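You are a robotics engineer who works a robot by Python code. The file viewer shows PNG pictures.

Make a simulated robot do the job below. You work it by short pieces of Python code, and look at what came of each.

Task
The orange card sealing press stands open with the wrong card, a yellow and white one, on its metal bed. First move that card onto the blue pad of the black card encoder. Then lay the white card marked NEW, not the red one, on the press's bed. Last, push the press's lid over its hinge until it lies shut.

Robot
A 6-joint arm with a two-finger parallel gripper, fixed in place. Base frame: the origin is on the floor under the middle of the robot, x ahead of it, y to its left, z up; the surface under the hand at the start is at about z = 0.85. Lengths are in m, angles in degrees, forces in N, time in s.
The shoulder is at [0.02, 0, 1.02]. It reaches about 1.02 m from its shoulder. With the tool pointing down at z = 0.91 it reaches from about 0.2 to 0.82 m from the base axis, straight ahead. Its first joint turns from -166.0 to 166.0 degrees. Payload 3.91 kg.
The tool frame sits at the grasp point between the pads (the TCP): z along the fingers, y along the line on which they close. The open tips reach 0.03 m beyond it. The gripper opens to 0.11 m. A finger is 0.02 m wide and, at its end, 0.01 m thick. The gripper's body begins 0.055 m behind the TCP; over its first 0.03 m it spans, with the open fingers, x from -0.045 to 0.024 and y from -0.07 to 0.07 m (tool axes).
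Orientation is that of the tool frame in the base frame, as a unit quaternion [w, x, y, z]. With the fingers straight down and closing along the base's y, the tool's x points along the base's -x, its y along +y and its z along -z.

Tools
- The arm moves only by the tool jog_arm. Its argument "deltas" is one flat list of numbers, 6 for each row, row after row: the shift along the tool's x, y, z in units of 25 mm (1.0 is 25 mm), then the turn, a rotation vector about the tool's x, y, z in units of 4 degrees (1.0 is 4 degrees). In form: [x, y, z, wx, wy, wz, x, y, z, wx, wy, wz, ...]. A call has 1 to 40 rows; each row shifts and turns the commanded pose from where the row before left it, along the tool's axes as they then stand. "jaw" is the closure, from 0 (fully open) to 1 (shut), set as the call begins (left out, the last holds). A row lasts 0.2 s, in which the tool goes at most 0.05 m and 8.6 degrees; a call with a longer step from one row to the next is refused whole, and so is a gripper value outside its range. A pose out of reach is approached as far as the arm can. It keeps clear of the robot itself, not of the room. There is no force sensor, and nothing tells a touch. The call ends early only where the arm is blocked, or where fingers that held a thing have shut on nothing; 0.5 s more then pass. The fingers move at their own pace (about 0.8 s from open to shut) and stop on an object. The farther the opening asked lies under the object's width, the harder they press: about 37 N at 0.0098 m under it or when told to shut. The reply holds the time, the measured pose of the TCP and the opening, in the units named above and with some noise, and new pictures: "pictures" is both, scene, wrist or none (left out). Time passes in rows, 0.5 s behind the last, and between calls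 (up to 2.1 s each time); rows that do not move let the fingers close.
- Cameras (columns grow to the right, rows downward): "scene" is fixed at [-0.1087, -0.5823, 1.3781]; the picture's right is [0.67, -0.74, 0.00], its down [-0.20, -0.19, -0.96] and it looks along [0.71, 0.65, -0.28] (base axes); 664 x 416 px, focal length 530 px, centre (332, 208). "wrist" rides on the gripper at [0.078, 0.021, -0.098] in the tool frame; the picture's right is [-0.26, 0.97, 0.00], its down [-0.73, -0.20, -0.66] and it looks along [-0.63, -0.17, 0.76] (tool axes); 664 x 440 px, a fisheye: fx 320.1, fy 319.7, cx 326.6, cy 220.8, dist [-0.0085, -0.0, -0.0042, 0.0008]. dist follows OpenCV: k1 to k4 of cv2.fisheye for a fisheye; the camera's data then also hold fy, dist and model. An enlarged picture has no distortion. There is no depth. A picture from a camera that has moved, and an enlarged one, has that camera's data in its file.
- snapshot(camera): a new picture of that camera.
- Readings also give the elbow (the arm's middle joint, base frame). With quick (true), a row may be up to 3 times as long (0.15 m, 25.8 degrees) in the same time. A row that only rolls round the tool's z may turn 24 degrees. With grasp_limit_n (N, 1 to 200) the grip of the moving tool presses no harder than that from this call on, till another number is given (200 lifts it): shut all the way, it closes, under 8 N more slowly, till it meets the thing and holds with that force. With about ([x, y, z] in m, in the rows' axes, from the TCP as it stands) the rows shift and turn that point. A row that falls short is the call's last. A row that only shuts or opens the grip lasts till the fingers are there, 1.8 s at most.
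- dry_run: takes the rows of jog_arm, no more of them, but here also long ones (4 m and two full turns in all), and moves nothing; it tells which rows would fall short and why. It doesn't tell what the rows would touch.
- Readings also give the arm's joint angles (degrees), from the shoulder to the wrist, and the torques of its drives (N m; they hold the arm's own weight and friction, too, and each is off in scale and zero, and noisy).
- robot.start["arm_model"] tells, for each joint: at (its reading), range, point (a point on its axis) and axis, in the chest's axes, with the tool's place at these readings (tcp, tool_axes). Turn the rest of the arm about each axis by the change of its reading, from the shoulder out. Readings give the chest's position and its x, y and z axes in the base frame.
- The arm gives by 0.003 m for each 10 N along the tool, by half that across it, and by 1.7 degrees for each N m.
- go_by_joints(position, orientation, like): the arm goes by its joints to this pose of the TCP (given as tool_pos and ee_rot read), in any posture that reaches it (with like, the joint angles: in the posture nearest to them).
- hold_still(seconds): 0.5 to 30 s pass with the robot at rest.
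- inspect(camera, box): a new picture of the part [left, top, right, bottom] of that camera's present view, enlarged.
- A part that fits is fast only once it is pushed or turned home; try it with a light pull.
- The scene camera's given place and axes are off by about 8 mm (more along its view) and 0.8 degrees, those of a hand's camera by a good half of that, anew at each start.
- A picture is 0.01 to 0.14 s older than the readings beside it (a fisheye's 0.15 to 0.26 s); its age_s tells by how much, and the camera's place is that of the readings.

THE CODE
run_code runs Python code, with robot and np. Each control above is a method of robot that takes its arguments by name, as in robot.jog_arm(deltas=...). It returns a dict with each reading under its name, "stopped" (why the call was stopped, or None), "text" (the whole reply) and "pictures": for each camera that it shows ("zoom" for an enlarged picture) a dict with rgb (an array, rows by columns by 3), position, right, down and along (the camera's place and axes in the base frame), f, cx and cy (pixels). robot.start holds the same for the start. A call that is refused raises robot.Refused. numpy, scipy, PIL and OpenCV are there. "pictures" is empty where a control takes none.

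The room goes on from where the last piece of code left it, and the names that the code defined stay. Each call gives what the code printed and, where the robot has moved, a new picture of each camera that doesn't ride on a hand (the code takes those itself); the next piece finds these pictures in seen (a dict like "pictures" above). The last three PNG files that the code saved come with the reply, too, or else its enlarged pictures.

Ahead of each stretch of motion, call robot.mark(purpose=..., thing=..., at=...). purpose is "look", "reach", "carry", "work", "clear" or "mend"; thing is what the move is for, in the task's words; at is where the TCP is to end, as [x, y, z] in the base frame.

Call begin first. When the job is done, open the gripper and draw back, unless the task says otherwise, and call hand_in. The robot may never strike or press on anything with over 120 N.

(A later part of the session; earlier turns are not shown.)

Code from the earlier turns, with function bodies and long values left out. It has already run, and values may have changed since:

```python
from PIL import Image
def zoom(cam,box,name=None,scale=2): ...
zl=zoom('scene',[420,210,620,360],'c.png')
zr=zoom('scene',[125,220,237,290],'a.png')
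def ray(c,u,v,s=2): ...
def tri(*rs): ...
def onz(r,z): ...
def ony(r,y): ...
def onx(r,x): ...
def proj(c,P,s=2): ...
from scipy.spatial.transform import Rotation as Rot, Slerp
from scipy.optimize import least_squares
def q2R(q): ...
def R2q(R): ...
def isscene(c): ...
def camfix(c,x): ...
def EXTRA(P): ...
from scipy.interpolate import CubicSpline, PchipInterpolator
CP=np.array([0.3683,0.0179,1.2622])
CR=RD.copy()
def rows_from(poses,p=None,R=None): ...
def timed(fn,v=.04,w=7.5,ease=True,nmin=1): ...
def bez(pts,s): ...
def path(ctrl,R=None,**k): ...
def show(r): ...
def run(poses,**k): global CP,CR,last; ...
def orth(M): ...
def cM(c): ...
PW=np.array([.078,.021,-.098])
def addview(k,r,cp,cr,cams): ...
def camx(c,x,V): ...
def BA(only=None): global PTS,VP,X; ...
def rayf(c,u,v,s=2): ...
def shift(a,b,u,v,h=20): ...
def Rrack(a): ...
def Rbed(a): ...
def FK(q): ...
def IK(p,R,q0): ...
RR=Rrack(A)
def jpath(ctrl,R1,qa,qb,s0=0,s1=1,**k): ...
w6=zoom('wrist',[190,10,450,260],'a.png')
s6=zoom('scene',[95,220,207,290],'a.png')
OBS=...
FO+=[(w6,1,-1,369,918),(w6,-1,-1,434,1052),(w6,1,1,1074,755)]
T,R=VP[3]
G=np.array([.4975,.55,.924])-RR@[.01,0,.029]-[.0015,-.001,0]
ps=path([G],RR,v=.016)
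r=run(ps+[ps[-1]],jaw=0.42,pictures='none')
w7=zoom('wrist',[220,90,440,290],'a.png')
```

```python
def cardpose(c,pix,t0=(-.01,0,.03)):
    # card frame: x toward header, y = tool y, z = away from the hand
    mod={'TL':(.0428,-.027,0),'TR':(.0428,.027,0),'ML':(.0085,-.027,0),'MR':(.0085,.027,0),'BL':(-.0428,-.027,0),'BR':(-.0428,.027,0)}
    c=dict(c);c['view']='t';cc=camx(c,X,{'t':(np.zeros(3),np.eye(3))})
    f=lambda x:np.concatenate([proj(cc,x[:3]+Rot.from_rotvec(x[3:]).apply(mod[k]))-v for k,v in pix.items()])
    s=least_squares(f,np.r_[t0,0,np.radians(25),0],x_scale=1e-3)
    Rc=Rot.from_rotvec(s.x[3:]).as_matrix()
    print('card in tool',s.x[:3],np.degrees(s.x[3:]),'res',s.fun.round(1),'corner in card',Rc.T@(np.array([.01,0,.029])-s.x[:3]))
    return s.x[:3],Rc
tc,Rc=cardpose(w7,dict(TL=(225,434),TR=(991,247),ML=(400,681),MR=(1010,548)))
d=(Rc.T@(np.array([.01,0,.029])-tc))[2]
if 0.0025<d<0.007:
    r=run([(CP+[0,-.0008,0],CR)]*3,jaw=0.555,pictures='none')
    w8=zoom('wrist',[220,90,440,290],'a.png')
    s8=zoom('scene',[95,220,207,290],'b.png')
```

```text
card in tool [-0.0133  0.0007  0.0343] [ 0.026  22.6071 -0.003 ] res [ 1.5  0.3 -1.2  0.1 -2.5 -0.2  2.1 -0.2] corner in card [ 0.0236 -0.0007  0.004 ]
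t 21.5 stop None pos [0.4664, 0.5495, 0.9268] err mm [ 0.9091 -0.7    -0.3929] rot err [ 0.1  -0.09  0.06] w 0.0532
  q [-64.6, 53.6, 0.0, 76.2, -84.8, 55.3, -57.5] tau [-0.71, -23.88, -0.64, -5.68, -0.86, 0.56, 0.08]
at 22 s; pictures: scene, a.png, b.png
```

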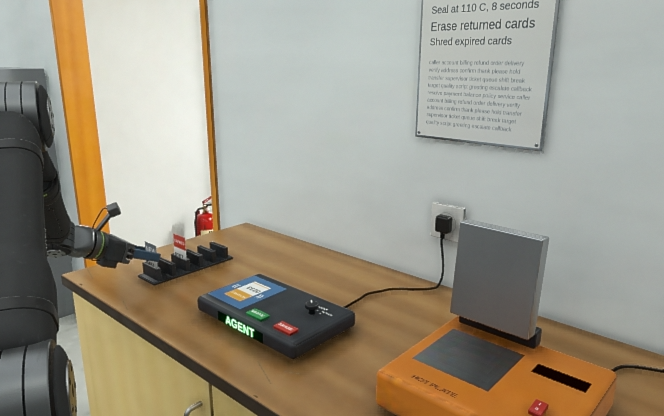

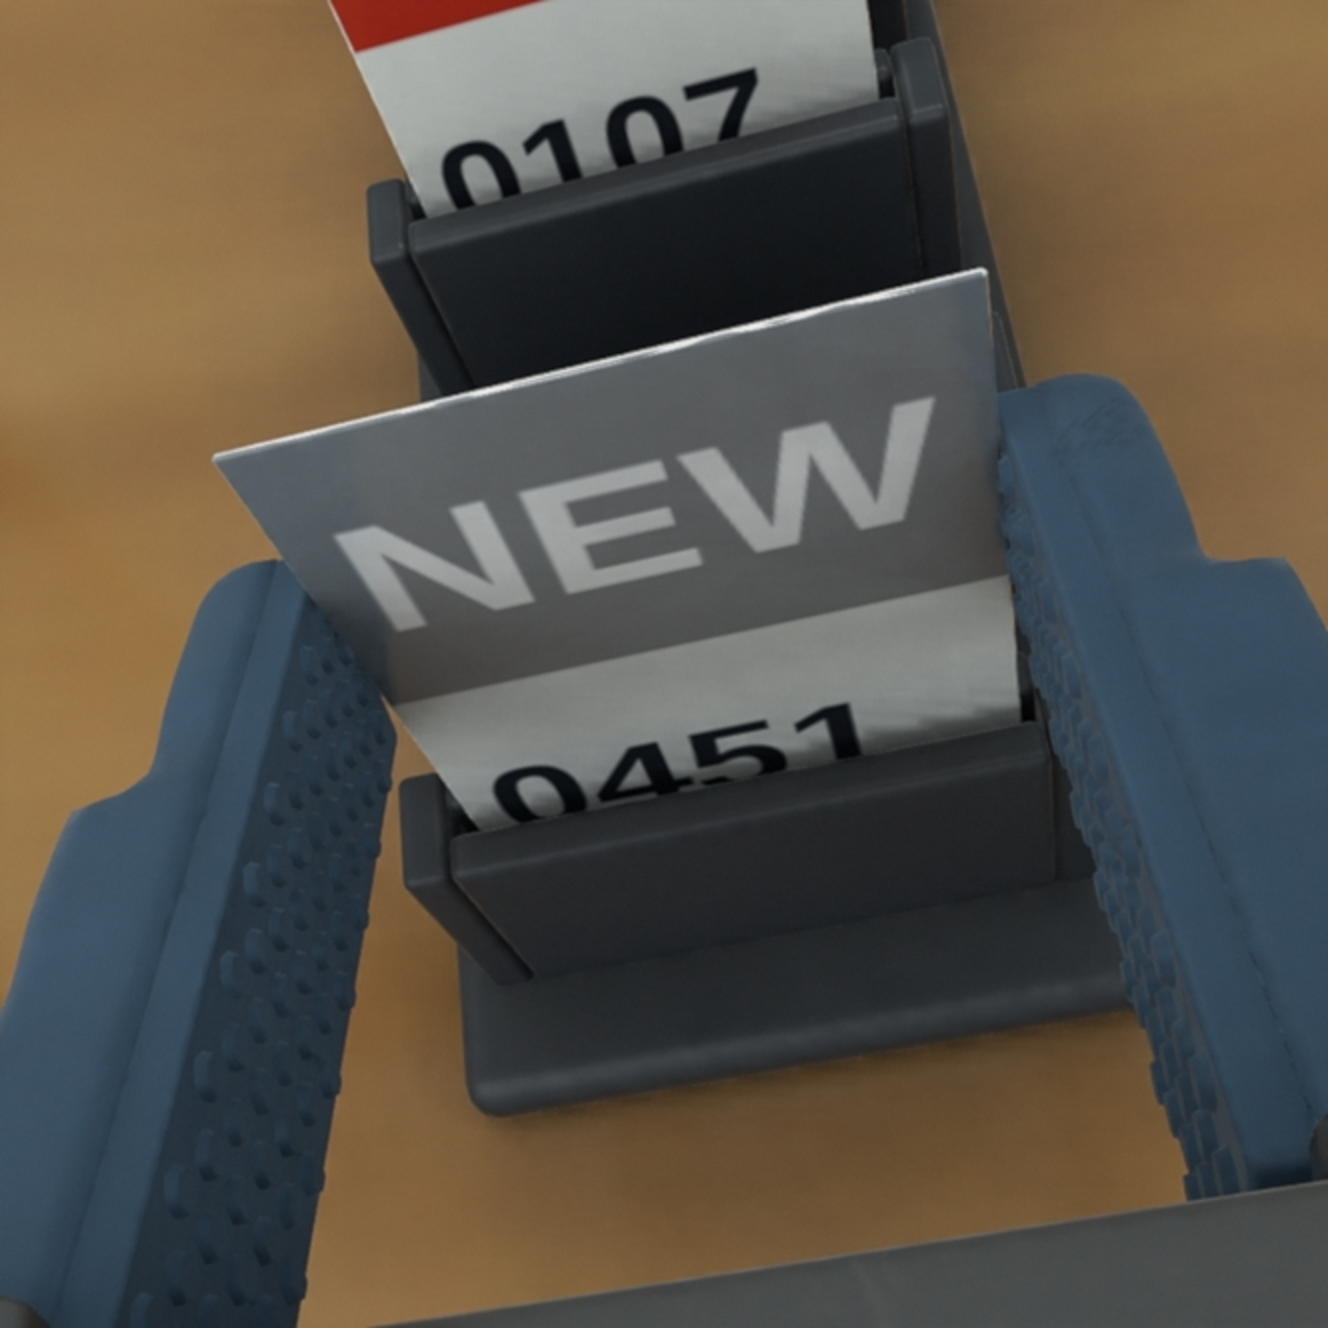

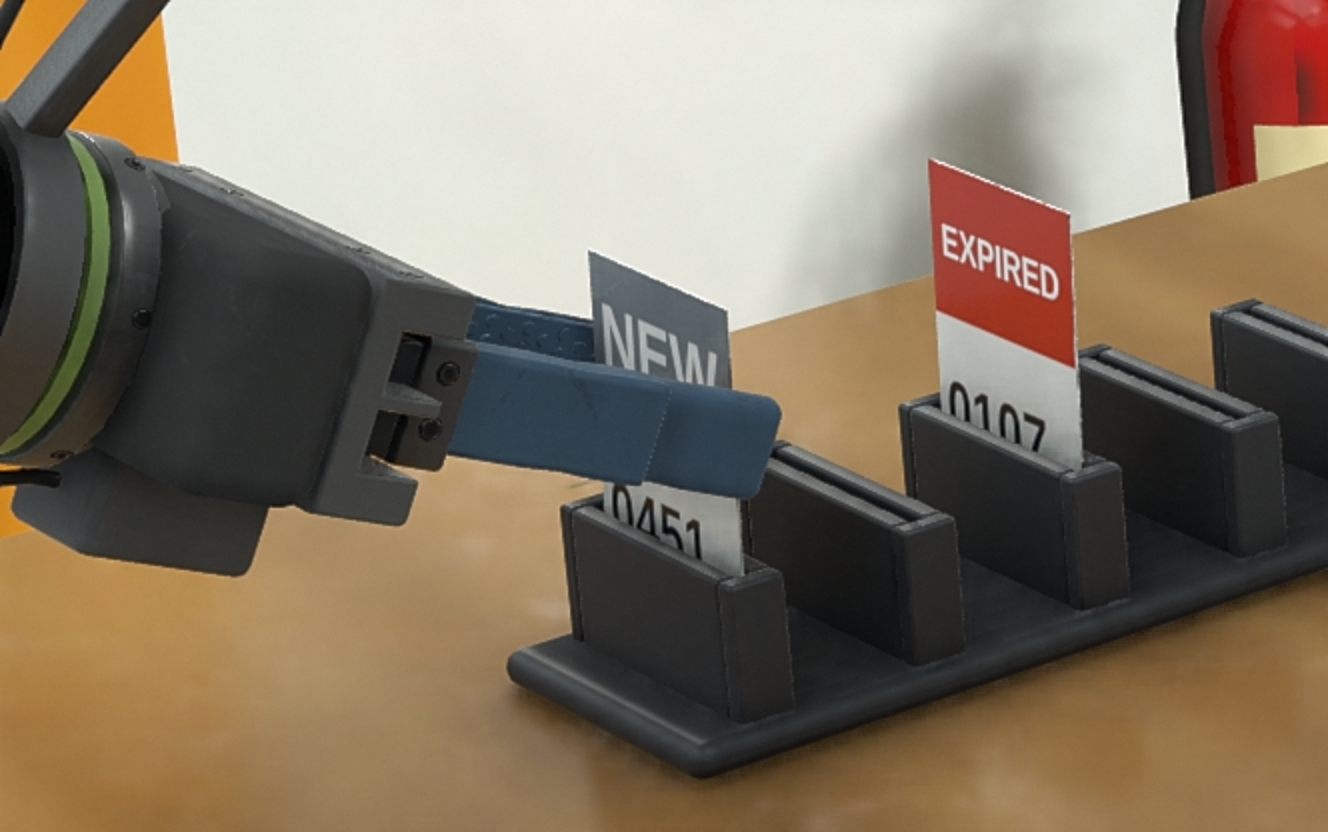

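```python
robot.mark(purpose='carry',thing='white card marked NEW',at=[0.565,-0.251,0.952])
ps=path([CP+[.001,0,.055]],RR,v=.011)
r=run(ps,pictures='none')
w9=zoom('wrist',[220,90,440,290],'a.png')
s9=zoom('scene',[95,205,223,285],'b.png')
```

```text
t 23.3 stop None pos [0.4682, 0.5483, 0.9818] err mm [ 1.7091 -1.9    -0.3929] rot err [ 0.   -0.09  0.  ] w 0.0532
  q [-64.5, 48.7, 0.0, 75.9, -81.3, 55.8, -63.8] tau [-0.75, -23.51, -0.61, -5.86, -0.96, 0.38, 0.09]
at 23 s; pictures: scene, a.png, b.png
```

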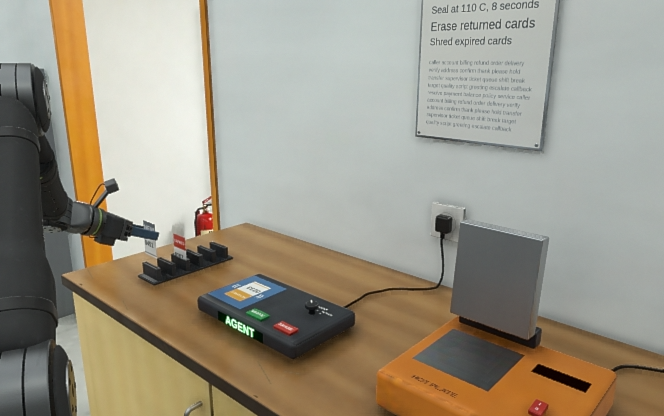

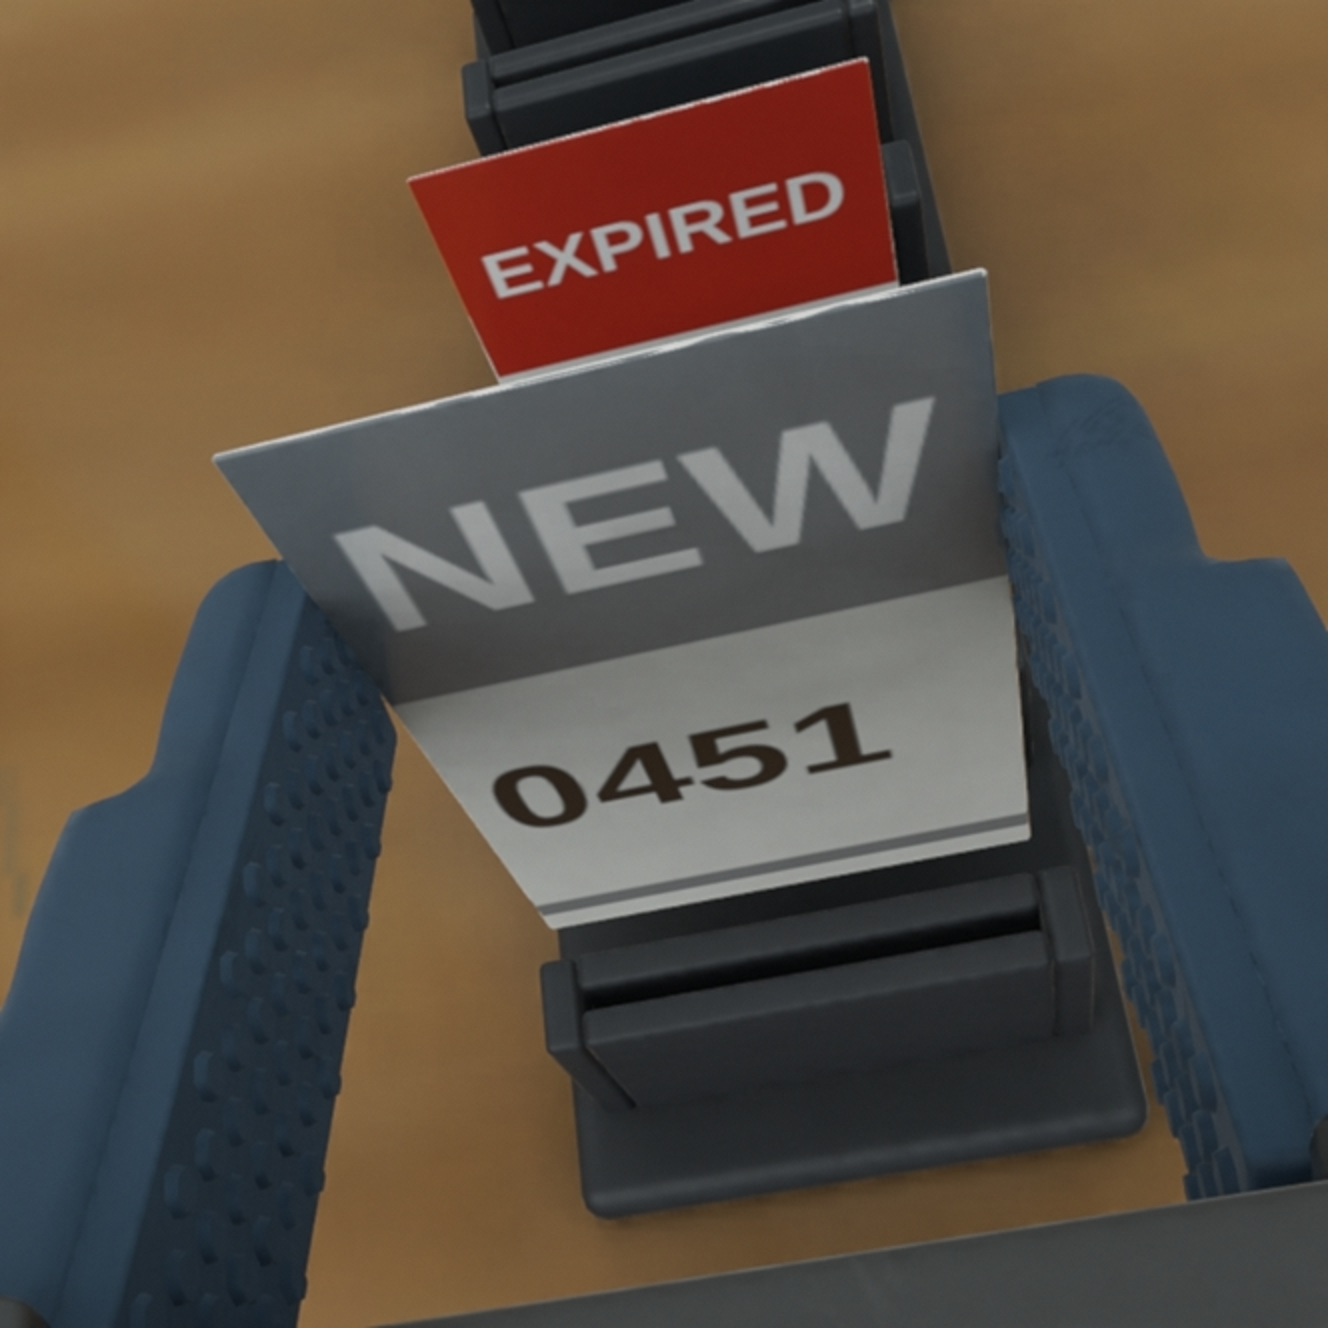

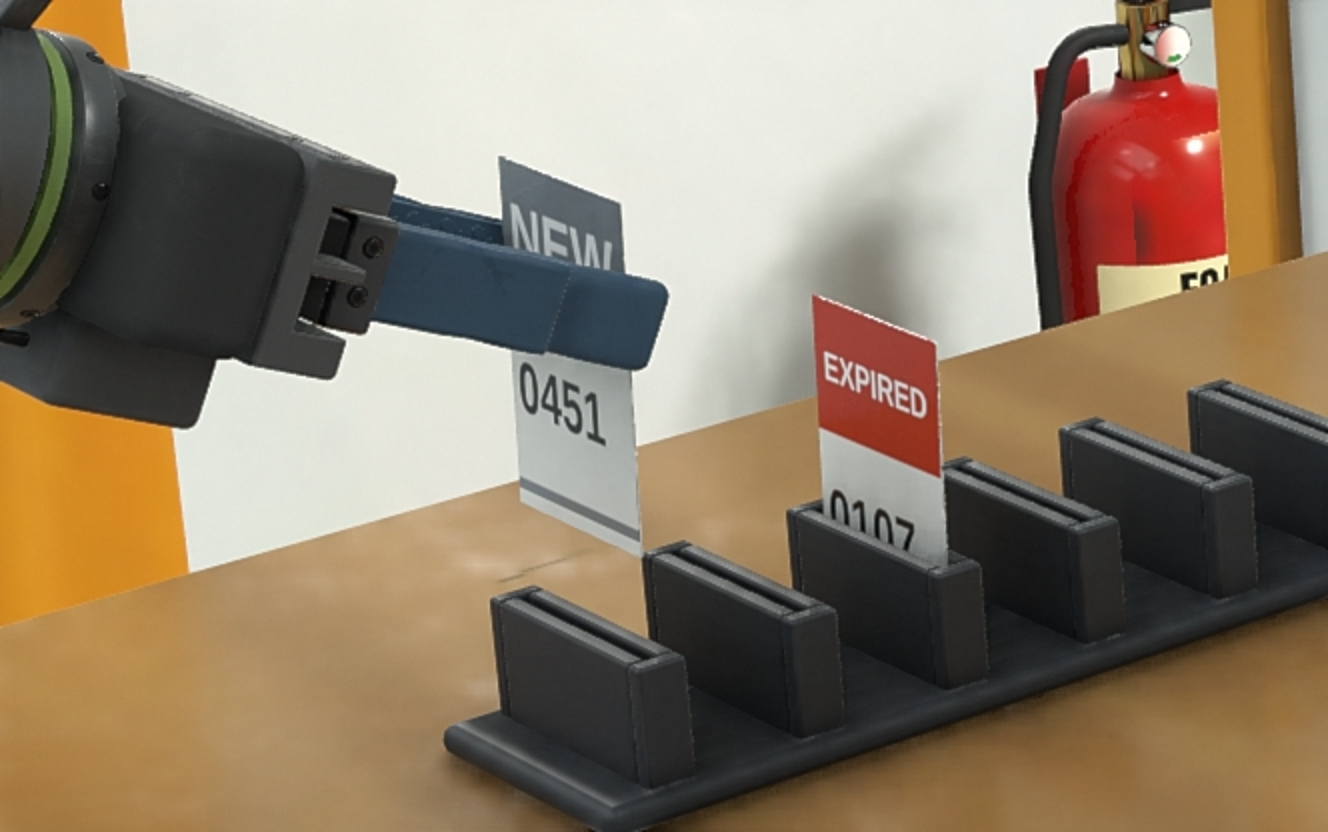

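```python
tc,Rc=cardpose(w9,dict(TL=(213,461),TR=(988,274),ML=(392,708),MR=(1008,574),BL=(553,928),BR=(1030,837)))
ang=np.degrees(Rot.from_matrix(Rc).as_rotvec()[1])
RB=Rbed(ang-2)
PL=np.array([.591,-.251,0])-RB@tc
PL[2]=0.9203-(RB@[.01,0,.029])[2]
print(PL,[PL+RB@(tc+Rc@[x,0,0]) for x in(-.0428,.0428)],'cam',PL+RB@PW)
PP=PL+[-.004,0,.022]
qa=np.array(r['joint angles']);qb,_=IK(PP,RB,[28,34,0,89,15,40,-38]);print(qb)
ps=jpath([[0.46,0.51,1.05],[0.52,0.2,1.06],[0.52,-0.25,1.05],PP],RB,qa,qb,.03,.9,v=.04,w=7.5)
print(len(ps),robot.dry_run(deltas=rows_from(ps))['text'])
q=qa
for p_,R_ in ps:
    q,_=IK(p_,R_,q)
    cs=np.array([p_+R_@(tc+Rc@[x,y,0]) for x in(-.043,.043) for y in(-.027,.027)])
    print(p_,'card minz %.3f maxx %.3f'%(cs[:,2].min(),cs[:,0].max()),q)
```

```text
card in tool [-0.0139  0.0001  0.0317] [ 0.0337 22.7797 -0.0531] res [ 1.5  1.9 -1.1  0.8 -2.2 -2.8  2.1 -2.2 -1.3  1.   0.9  1.2] corner in card [ 0.0231 -0.      0.0067]
[ 0.5667 -0.2511  0.951 ] [array([ 0.6338, -0.251 ,  0.9247]), array([ 0.5482, -0.251 ,  0.9277])] cam [ 0.4591 -0.2301  1.0149]
[ 28.1  32.6   0.   87.3  14.3  42.5 -37.2]
28 every row is in reach
[0.4661 0.5411 0.9926] card minz 0.923 maxx 0.491 [-64.4  47.1   0.   76.7 -79.9  56.3 -64.6]
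[0.467  0.524  1.0034] card minz 0.932 maxx 0.495 [-63.7  45.3   0.   76.7 -74.7  58.2 -64.9]
[0.4691 0.5    1.013 ] card minz 0.940 maxx 0.500 [-62.4  43.2   0.   77.1 -69.1  60.4 -64.3]
[0.4718 0.4743 1.0201] card minz 0.946 maxx 0.506 [-60.8  41.2   0.   77.9 -64.2  62.2 -62.9]
[0.4748 0.4474 1.0257] card minz 0.950 maxx 0.510 [-58.9  39.2   0.   78.8 -59.8  63.7 -61.1]
[0.4778 0.4196 1.0302] card minz 0.954 maxx 0.515 [-56.8  37.2   0.   80.  -55.6  64.8 -58.9]
[0.481  0.391  1.0339] card minz 0.957 maxx 0.519 [-54.3  35.2   0.   81.4 -51.8  65.5 -56.5]
[0.4841 0.3618 1.0369] card minz 0.961 maxx 0.522 [-51.6  33.1   0.   82.8 -48.1  65.8 -54. ]
[0.4873 0.332  1.0393] card minz 0.964 maxx 0.525 [-48.7  31.1   0.   84.4 -44.7  65.8 -51.6]
[0.4904 0.3017 1.0413] card minz 0.966 maxx 0.527 [-45.4  29.2   0.   86.  -41.3  65.5 -49.2]
[0.4935 0.2709 1.0427] card minz 0.969 maxx 0.530 [-41.9  27.3   0.   87.6 -38.1  65.  -46.9]
[0.4966 0.2397 1.0438] card minz 0.972 maxx 0.537 [-38.1  25.4   0.   89.1 -35.   64.1 -44.8]
[0.4997 0.2082 1.0444] card minz 0.975 maxx 0.544 [-34.1  23.7   0.   90.6 -31.9  63.1 -42.9]
[0.5027 0.1762 1.0447] card minz 0.977 maxx 0.551 [-29.8  22.2   0.   92.  -28.8  61.9 -41.3]
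[0.5057 0.1439 1.0446] card minz 0.980 maxx 0.558 [-25.3  20.8   0.   93.3 -25.7  60.5 -39.9]
[0.5087 0.1112 1.0441] card minz 0.982 maxx 0.565 [-20.6  19.7   0.   94.3 -22.6  59.1 -38.8]
[0.5117 0.0782 1.0432] card minz 0.984 maxx 0.571 [-15.7  18.9   0.   95.1 -19.4  57.6 -38. ]
[0.5147 0.0449 1.0418] card minz 0.986 maxx 0.577 [-10.6  18.3   0.   95.7 -16.   56.1 -37.4]
[0.5178 0.0114 1.04  ] card minz 0.987 maxx 0.583 [ -5.5  18.1   0.   96.  -12.6  54.6 -37. ]
[ 0.521  -0.0225  1.0377] card minz 0.989 maxx 0.588 [ -0.4  18.3   0.   96.1  -9.1  53.1 -36.8]
[ 0.5242 -0.0566  1.0347] card minz 0.989 maxx 0.593 [  4.7  18.8   0.   95.8  -5.5  51.6 -36.7]
[ 0.5277 -0.0909  1.0309] card minz 0.989 maxx 0.598 [  9.6  19.8   0.   95.2  -1.8  50.3 -36.5]
[ 0.5315 -0.1254  1.0262] card minz 0.988 maxx 0.602 [ 14.3  21.1   0.   94.4   1.9  48.9 -36.3]
[ 0.5358 -0.1599  1.02  ] card minz 0.986 maxx 0.606 [ 18.8  22.8   0.   93.2   5.7  47.5 -35.9]
[ 0.541  -0.1942  1.0117] card minz 0.982 maxx 0.610 [ 22.9  25.    0.   91.8   9.5  45.9 -35.3]
[ 0.5483 -0.2276  0.9992] card minz 0.973 maxx 0.616 [ 26.5  27.9   0.   90.1  13.2  44.  -34.6]
[ 0.5567 -0.2473  0.9839] card minz 0.958 maxx 0.624 [ 28.1  31.    0.   88.   14.1  43.4 -36.8]
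[ 0.5627 -0.2511  0.973 ] card minz 0.947 maxx 0.630 [ 28.1  32.6   0.   87.3  14.3  42.5 -37.2]
at 23 s; pictures: scene
```

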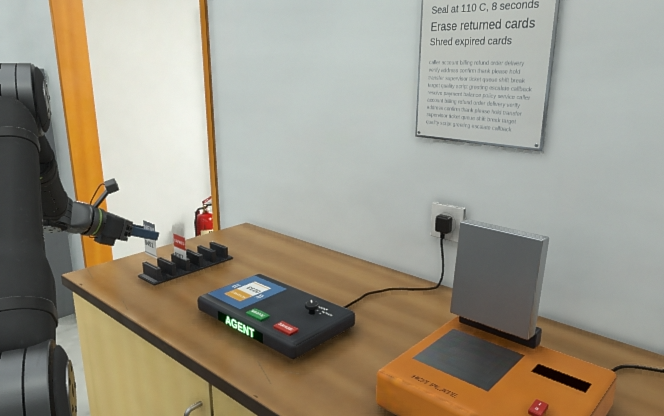

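```python
RB=Rbed(ang-4.5)
PL=np.array([.590,-.251,0])-RB@tc
PL[2]=0.9203-(RB@[.01,0,.029])[2]
PP=PL+[-.003,0,.018]
qb,_=IK(PP,RB,qb)
ps=jpath([[0.46,0.51,1.05],[0.52,0.2,1.06],[0.52,-0.25,1.05],PP],RB,qa,qb,.03,.9,v=.04,w=7.5)
robot.mark(purpose='carry',thing='white card marked NEW',at=[float(a) for a in PL])
r=run(ps+[ps[-1]],pictures='none')
w10=zoom('wrist',[170,30,490,300],'a.png')
s10=zoom('scene',[405,305,545,395],'b.png')
```

```text
t 29.4 stop None pos [0.5639, -0.2513, 0.968] err mm [ 0.0495 -0.2367 -0.9731] rot err [ 0.21 -0.02  0.15] w 0.0532
  q [27.8, 33.8, 0.0, 85.6, 12.2, 45.0, -35.3] tau [-0.89, -19.55, -0.6, -6.14, 0.04, -0.34, 0.08]
at 29 s; pictures: scene, a.png, b.png
```

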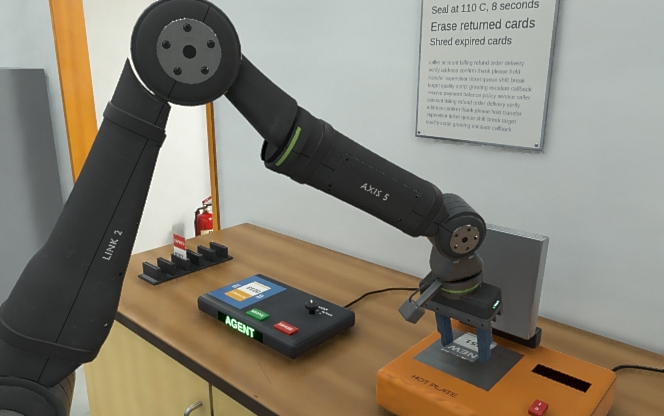

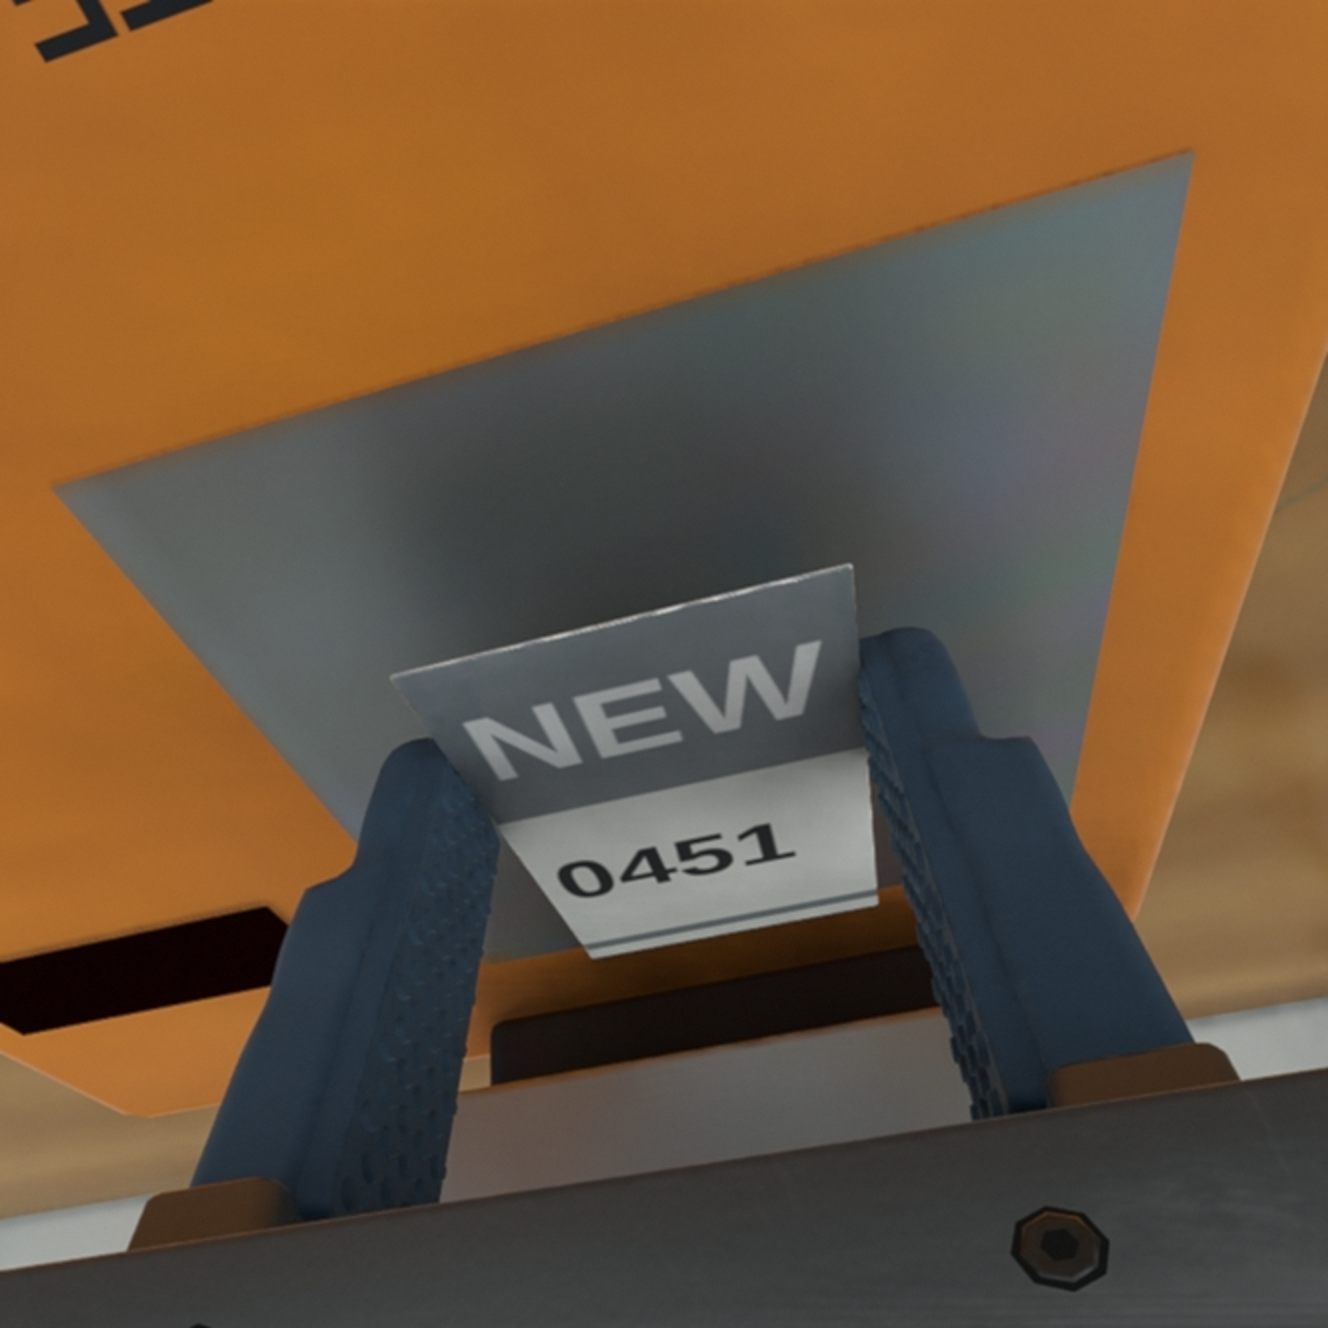

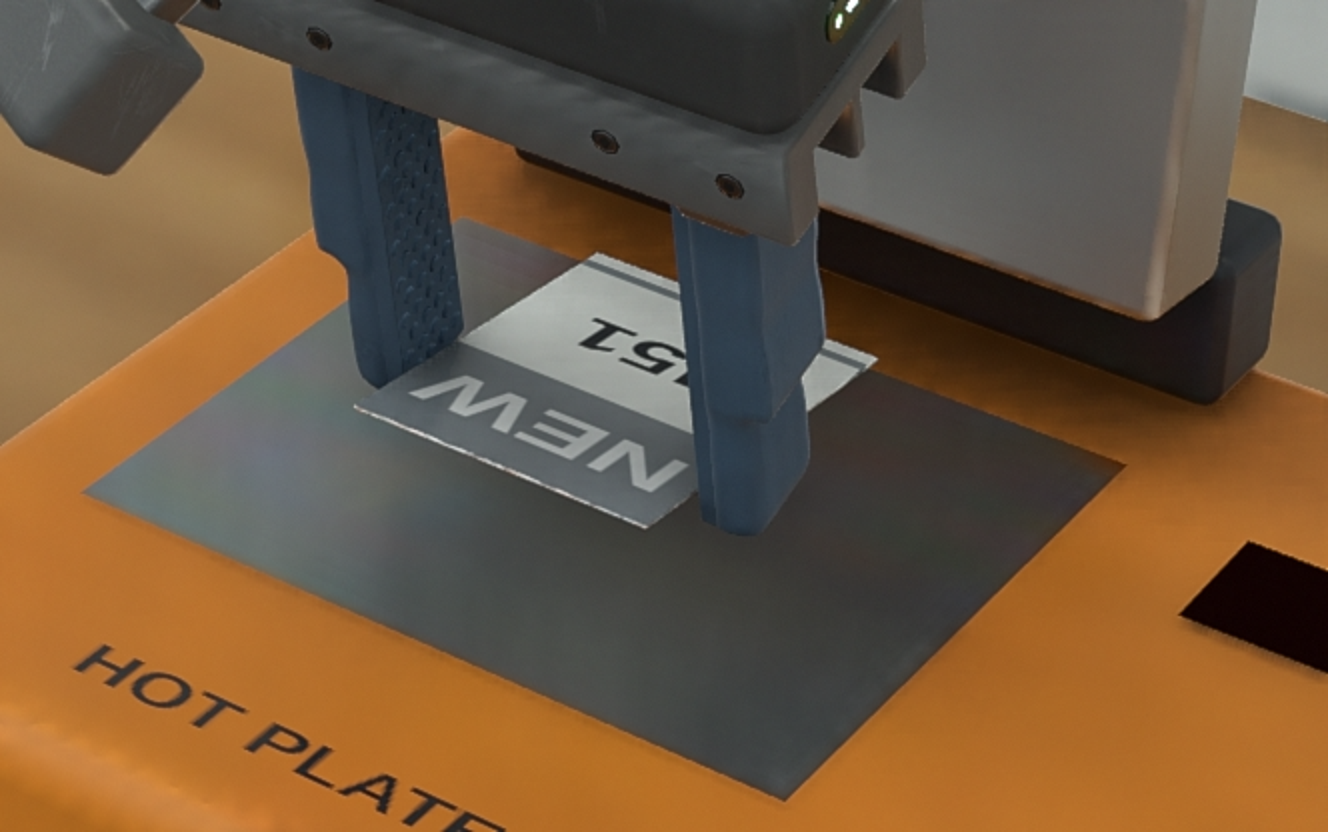

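```python
ps=path([PL+[0,0,.0004]],RB,v=.01)
r=run(ps,pictures='none')
robot.mark(purpose='clear',thing='white card marked NEW',at=[float(a) for a in PL])
r=run([(CP,CR)]*2,jaw=0.35,pictures='none')
w11=zoom('wrist',[170,30,490,300],'a.png')
s11=zoom('scene',[405,305,545,395],'b.png')
for q in [(277,568),(335,66),(375,52)]: print('L',ony(rayf(zl,*q),-0.182))
for q in [(707,718),(747,692),(790,166),(827,151),(785,660),(752,690),(742,768),(776,742)]: print('R',ony(rayf(zl,*q),-0.3205))
print('wall',onz(rayf(zl,1328,763),.85),onz(rayf(zl,0,342),.85))
```

```text
t 30.4 stop None pos [0.5669, -0.2506, 0.9514] err mm [0.0495 0.4633 0.0269] rot err [ 0.09 -0.02  0.13] w 0.0532
  q [27.6, 35.3, 0.0, 86.1, 12.5, 43.0, -35.6] tau [0.31, -17.97, -0.72, -5.19, 0.0, -0.33, 0.02]
t 31.4 stop None pos [0.5667, -0.2506, 0.9513] err mm [-0.1505  0.4633 -0.0731] rot err [-0.02 -0.14  0.11] w 0.0709
  q [27.6, 35.3, 0.0, 86.1, 12.4, 42.9, -35.6] tau [-0.39, -17.87, -0.52, -5.59, -0.07, -0.24, 0.11]
L [ 0.6488 -0.182   0.9531]
L [ 0.6625 -0.182   1.116 ]
L [ 0.6879 -0.182   1.1146]
R [ 0.648  -0.3205  0.9542]
R [ 0.6782 -0.3205  0.9497]
R [ 0.6613 -0.3205  1.1174]
R [ 0.6892 -0.3205  1.1145]
R [ 0.7078 -0.3205  0.9481]
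R [ 0.6823 -0.3205  0.9487]
R [ 0.6819 -0.3205  0.923 ]
R [ 0.709  -0.3205  0.9198]
wall [ 0.9471 -0.4271  0.85  ] [0.9445 0.1242 0.85  ]
at 31 s; pictures: scene, a.png, b.png
```

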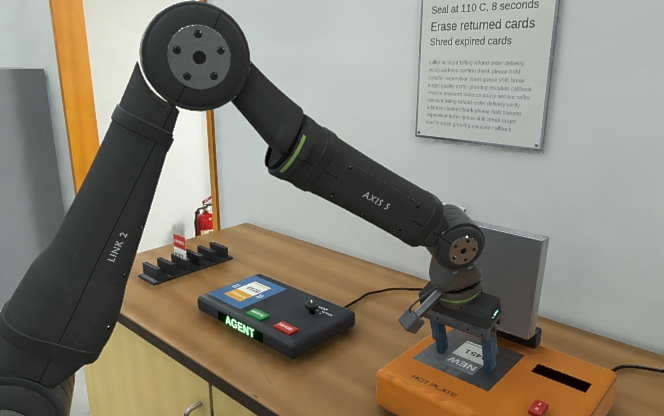

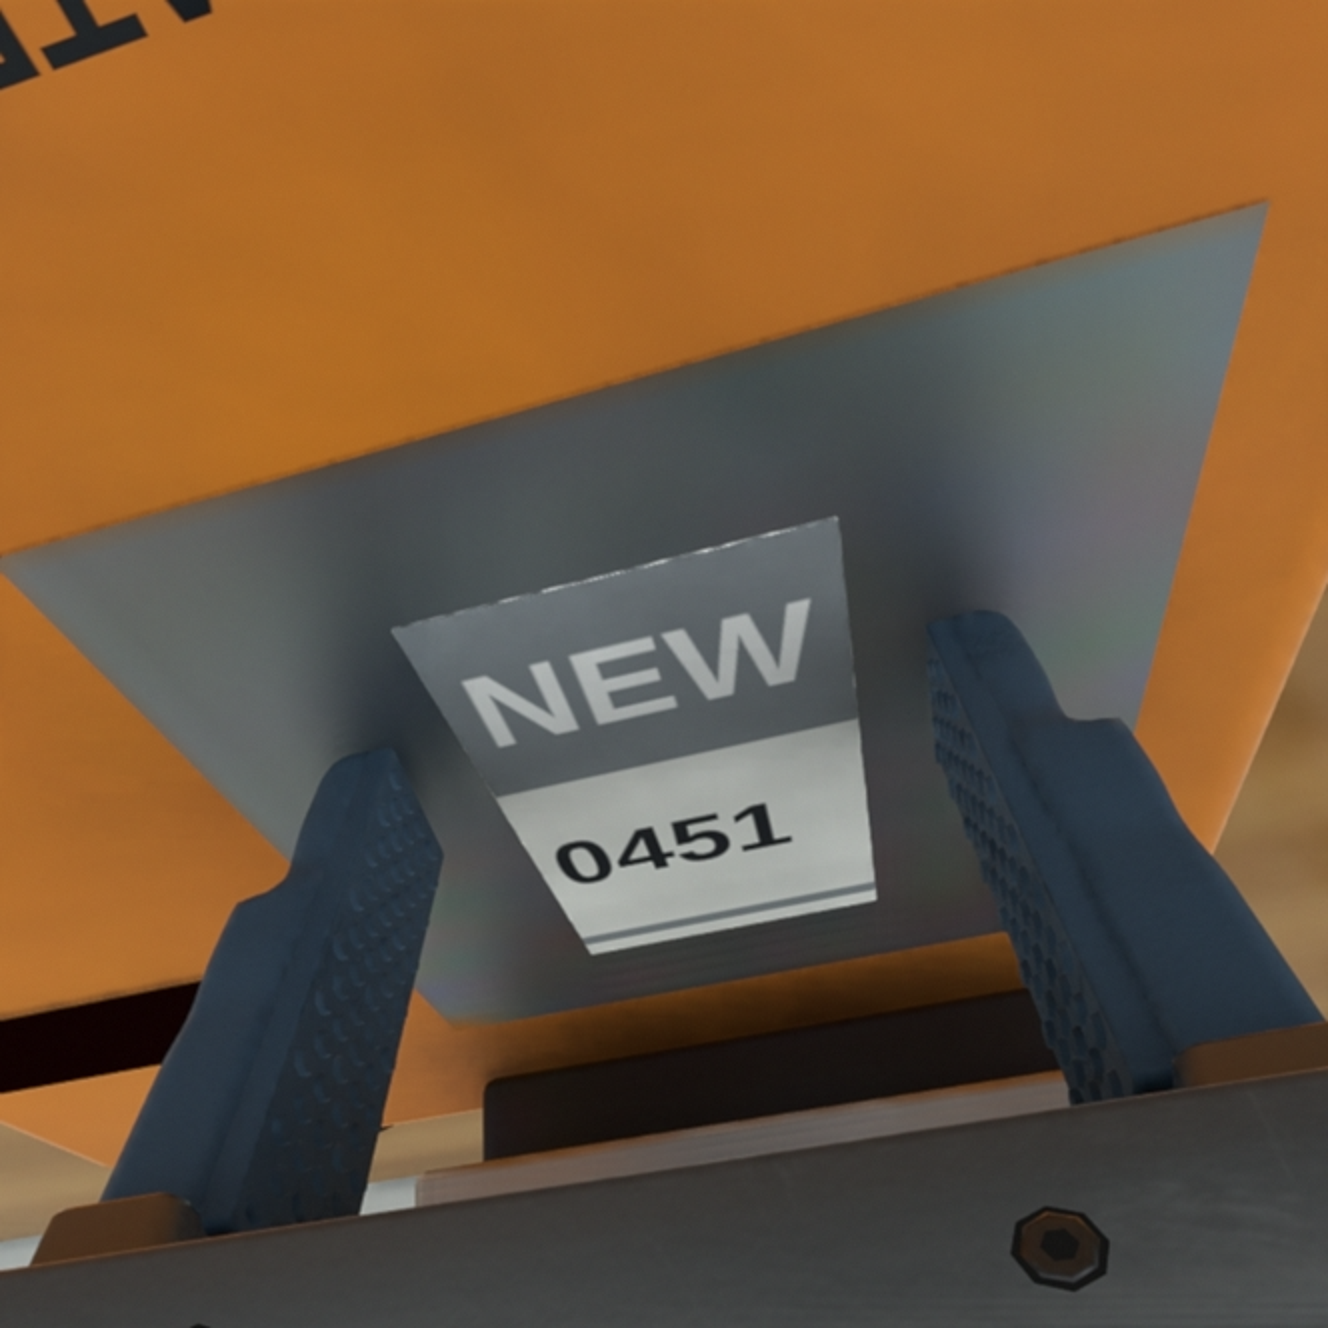

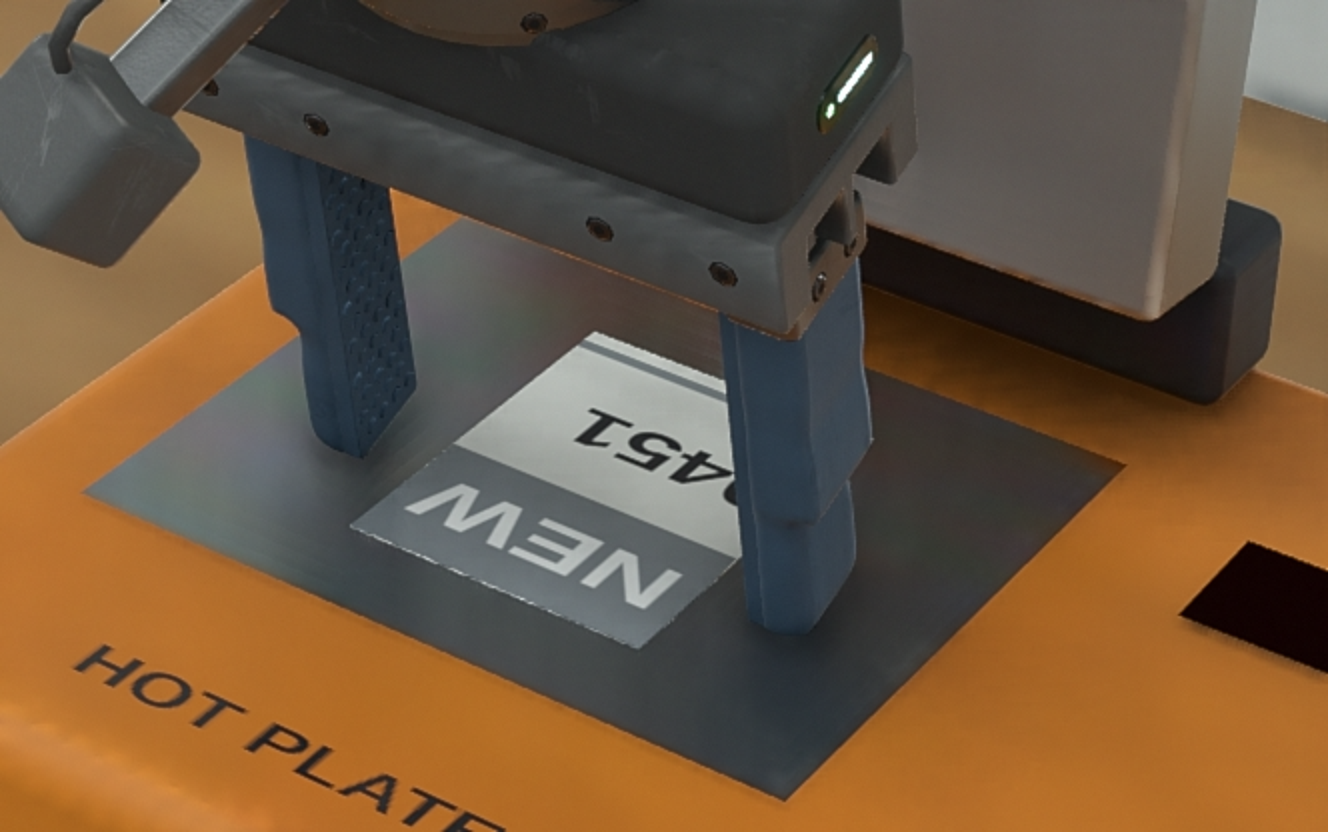

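```python
H=np.array([.677,-.251,.950]);LL=.166;RHO=.139
def lidp(th,rho,off=0):
    t=np.radians(th);return H+rho*np.array([-np.cos(t),0,np.sin(t)])+off*np.array([np.sin(t),0,np.cos(t)])
aT=ang-4.5
def pushT(th):
    c=lidp(th,LL)+RB[:,2]*(LL-RHO) if th>90-aT else lidp(th,RHO)
    return c-RB@[.01,0,.029]
def spline(wps,R,**k):
    P=np.array([CP]+wps);t=np.r_[0,np.cumsum(np.linalg.norm(np.diff(P,axis=0),axis=1))];cs=CubicSpline(t/t[-1],P,bc_type='natural')
    return timed(lambda s:(cs(s),R),**k)
Y=-.251
ps=spline([[.573,Y,1.05],[.602,Y,1.145],[.66,Y,1.177],[.71,Y,1.16],pushT(95)+[.013,0,0]],RB,v=.027)
print(len(ps),pushT(95))
def dl(P,th=95):
    t=np.radians(th);d=P-H;u=d@[-np.cos(t),0,np.sin(t)];n=d@[np.sin(t),0,np.cos(t)]
    return np.hypot(max(0,-u,u-.168),max(0,n,-.03-n))
body=[[x,0,z] for x in(-.01,.01) for z in np.linspace(-.055,.03,18)]+[[x,0,z] for x in(-.06,.045) for z in np.linspace(-.2,-.055,15)]+[[.078,0,-.08],[.1,0,-.1]]
for p_,R_ in ps: print(p_,round(min(dl(p_+R_@b) for b in body),4))
arc=[(pushT(t),RB) for t in np.linspace(95,0,16)]
print(robot.dry_run(deltas=rows_from(ps+arc))['text'])
print(IK(np.array([.71,Y,1.16]),RB,r['joint angles']))
```

```text
16 [ 0.7003 -0.251   1.1204]
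[ 0.5673 -0.2511  0.9616] 0.0469
[ 0.5682 -0.251   0.982 ] 0.0478
[ 0.5696 -0.251   1.0076] 0.0486
[ 0.5715 -0.251   1.0331] 0.049
[ 0.5739 -0.251   1.0586] 0.0491
[ 0.5775 -0.251   1.0839] 0.0566
[ 0.5835 -0.251   1.1088] 0.0559
[ 0.5935 -0.251   1.1323] 0.048
[ 0.6088 -0.251   1.1527] 0.0348
[ 0.6292 -0.251   1.1679] 0.0264
[ 0.6533 -0.251   1.1762] 0.026
[ 0.6788 -0.251   1.1764] 0.0262
[ 0.7026 -0.251   1.1677] 0.0217
[ 0.7143 -0.251   1.1459] 0.0205
[ 0.7141 -0.251   1.1289] 0.015
[ 0.7133 -0.251   1.1204] 0.0116
every row is in reach
(array([ 21.9,  44.6,   0. ,  39.1,   6.8,  79.4, -22.1]), np.float64(2.0073733571806988e-26))
at 31 s; pictures: scene
```

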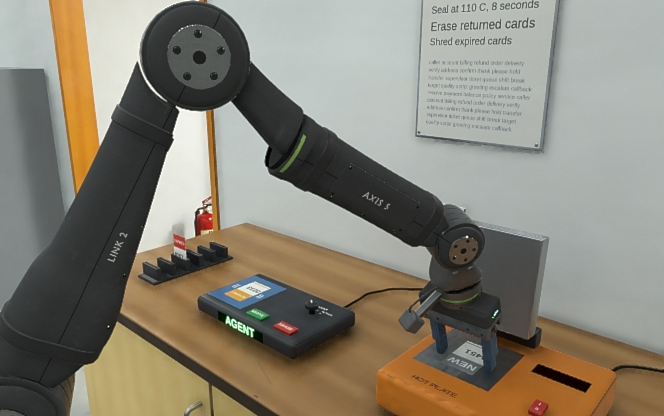

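```python
robot.mark(purpose='reach',thing="press's lid",at=[float(a) for a in ps[-1][0]])
r=run(ps,pictures='wrist')
Image.fromarray(r['pictures']['wrist']['rgb']).resize((1328,880),Image.BICUBIC).save('a.png')
s12=zoom('scene',[380,170,664,400],'b.png')
```

```text
t 35.0 stop None pos [0.7133, -0.2518, 1.1193] err mm [-0.0359 -0.8    -1.1039] rot err [ 0.   -0.14  0.  ] w 0.0714
  q [21.9, 45.2, 0.0, 43.7, 7.1, 74.1, -22.9] tau [-0.8, -24.2, -0.68, -7.96, 0.09, -0.29, 0.09]
at 35 s; pictures: scene, a.png, b.png
```

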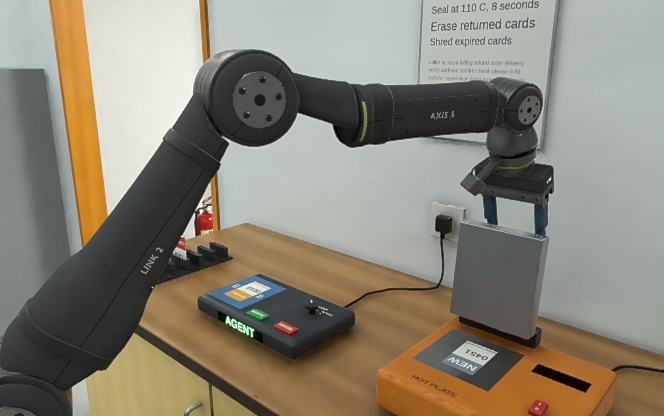

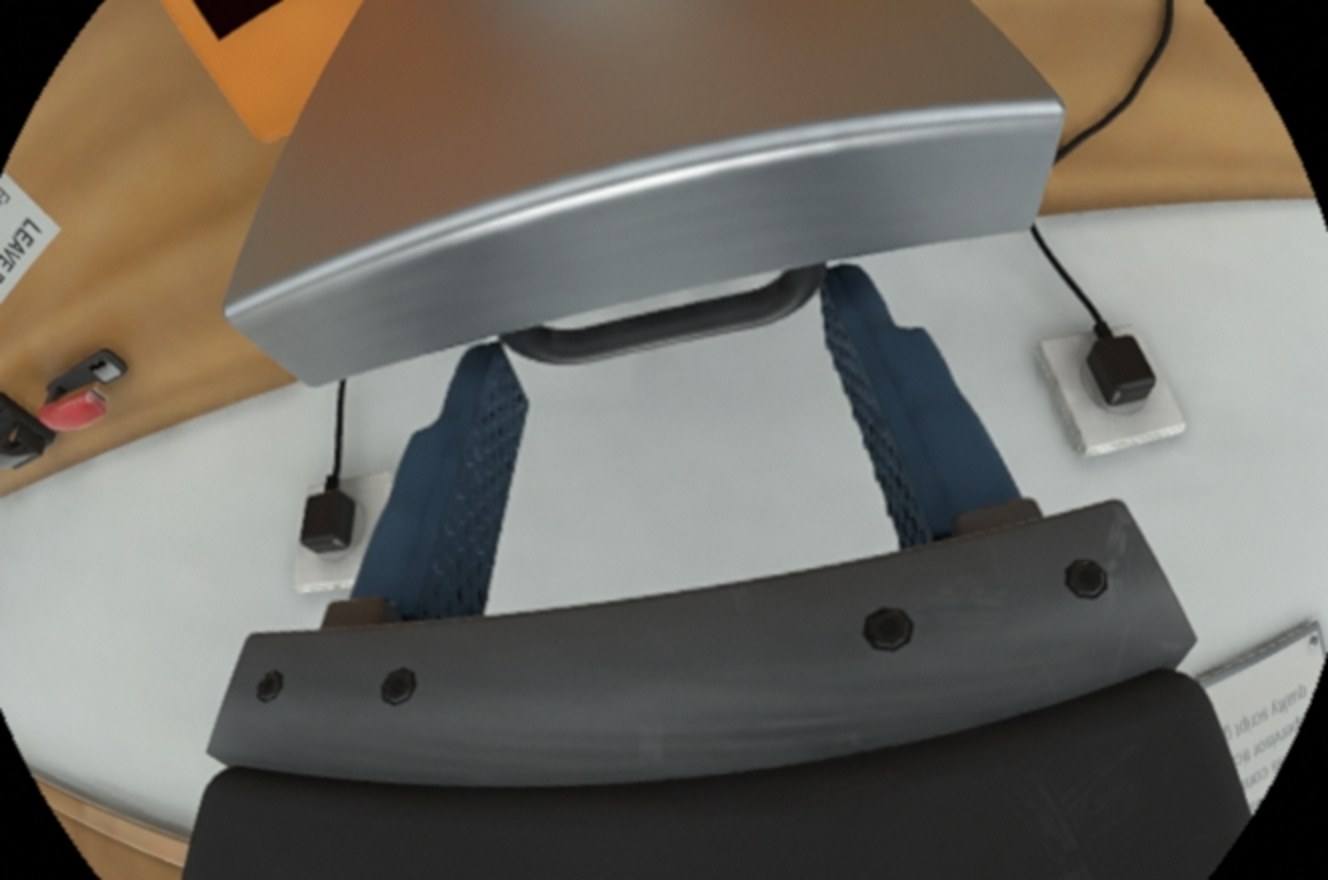

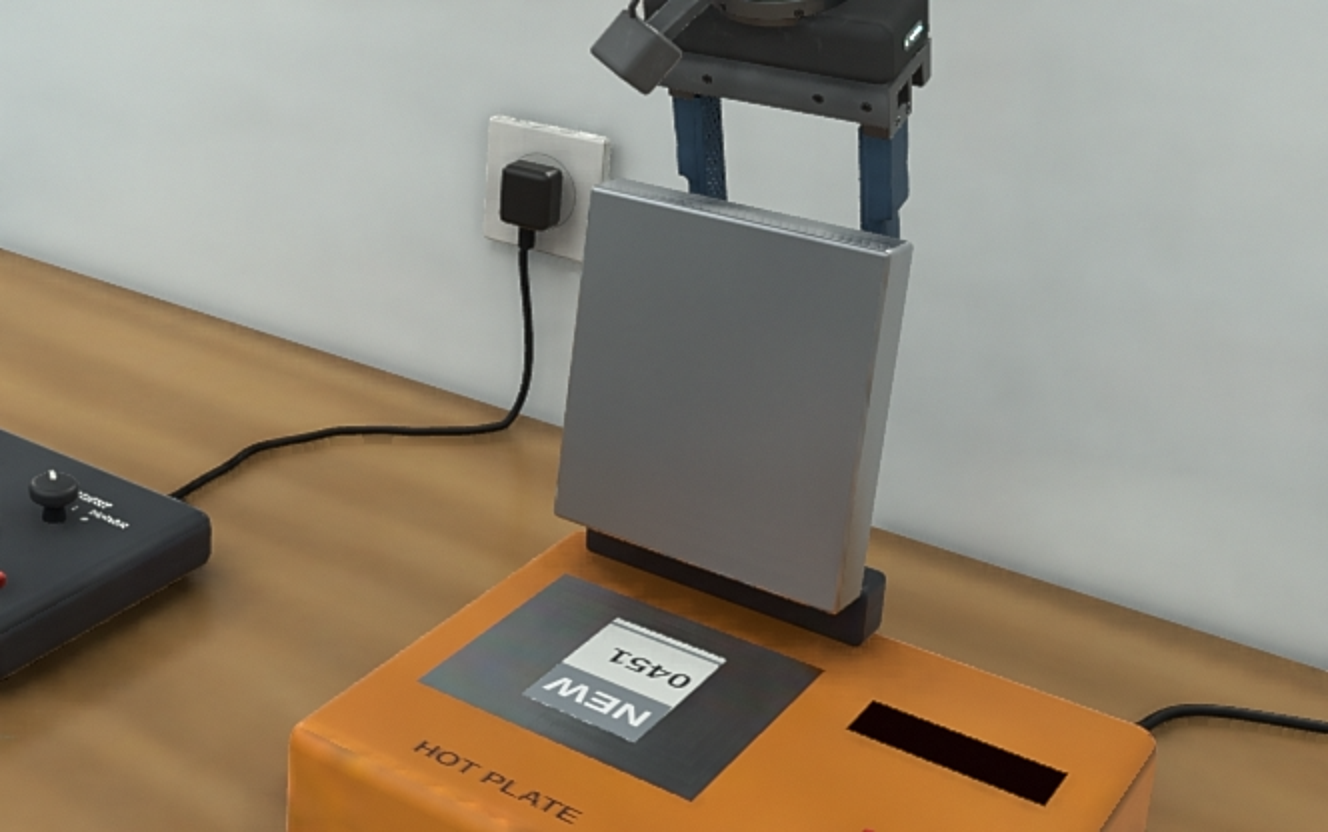

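```python
r=robot.hold_still(seconds=0.5);show(r)
w13=zoom('wrist',[210,80,450,240],'a.png')
c=dict(w13);c['view']='t';c13=camx(c,X,{'t':(np.array(r['tool_pos']),q2R(r['ee_rot']))})
for y in(-.03,0,.03): print(proj(c13,lidp(95,.166)+[0,y,0]))
```

```text
t 35.5 stop None pos [0.7132, -0.2517, 1.1195] err mm [-0.1359 -0.7    -0.9039] rot err [ 0.   -0.14  0.  ] w 0.0714
  q [21.9, 45.2, 0.0, 43.7, 7.1, 74.1, -22.9] tau [-0.64, -24.54, -0.69, -8.14, 0.11, -0.34, 0.05]
[202.073  825.5841]
[610.5845 734.1794]
[1058.9091  633.8665]
at 36 s; pictures: scene, a.png
```

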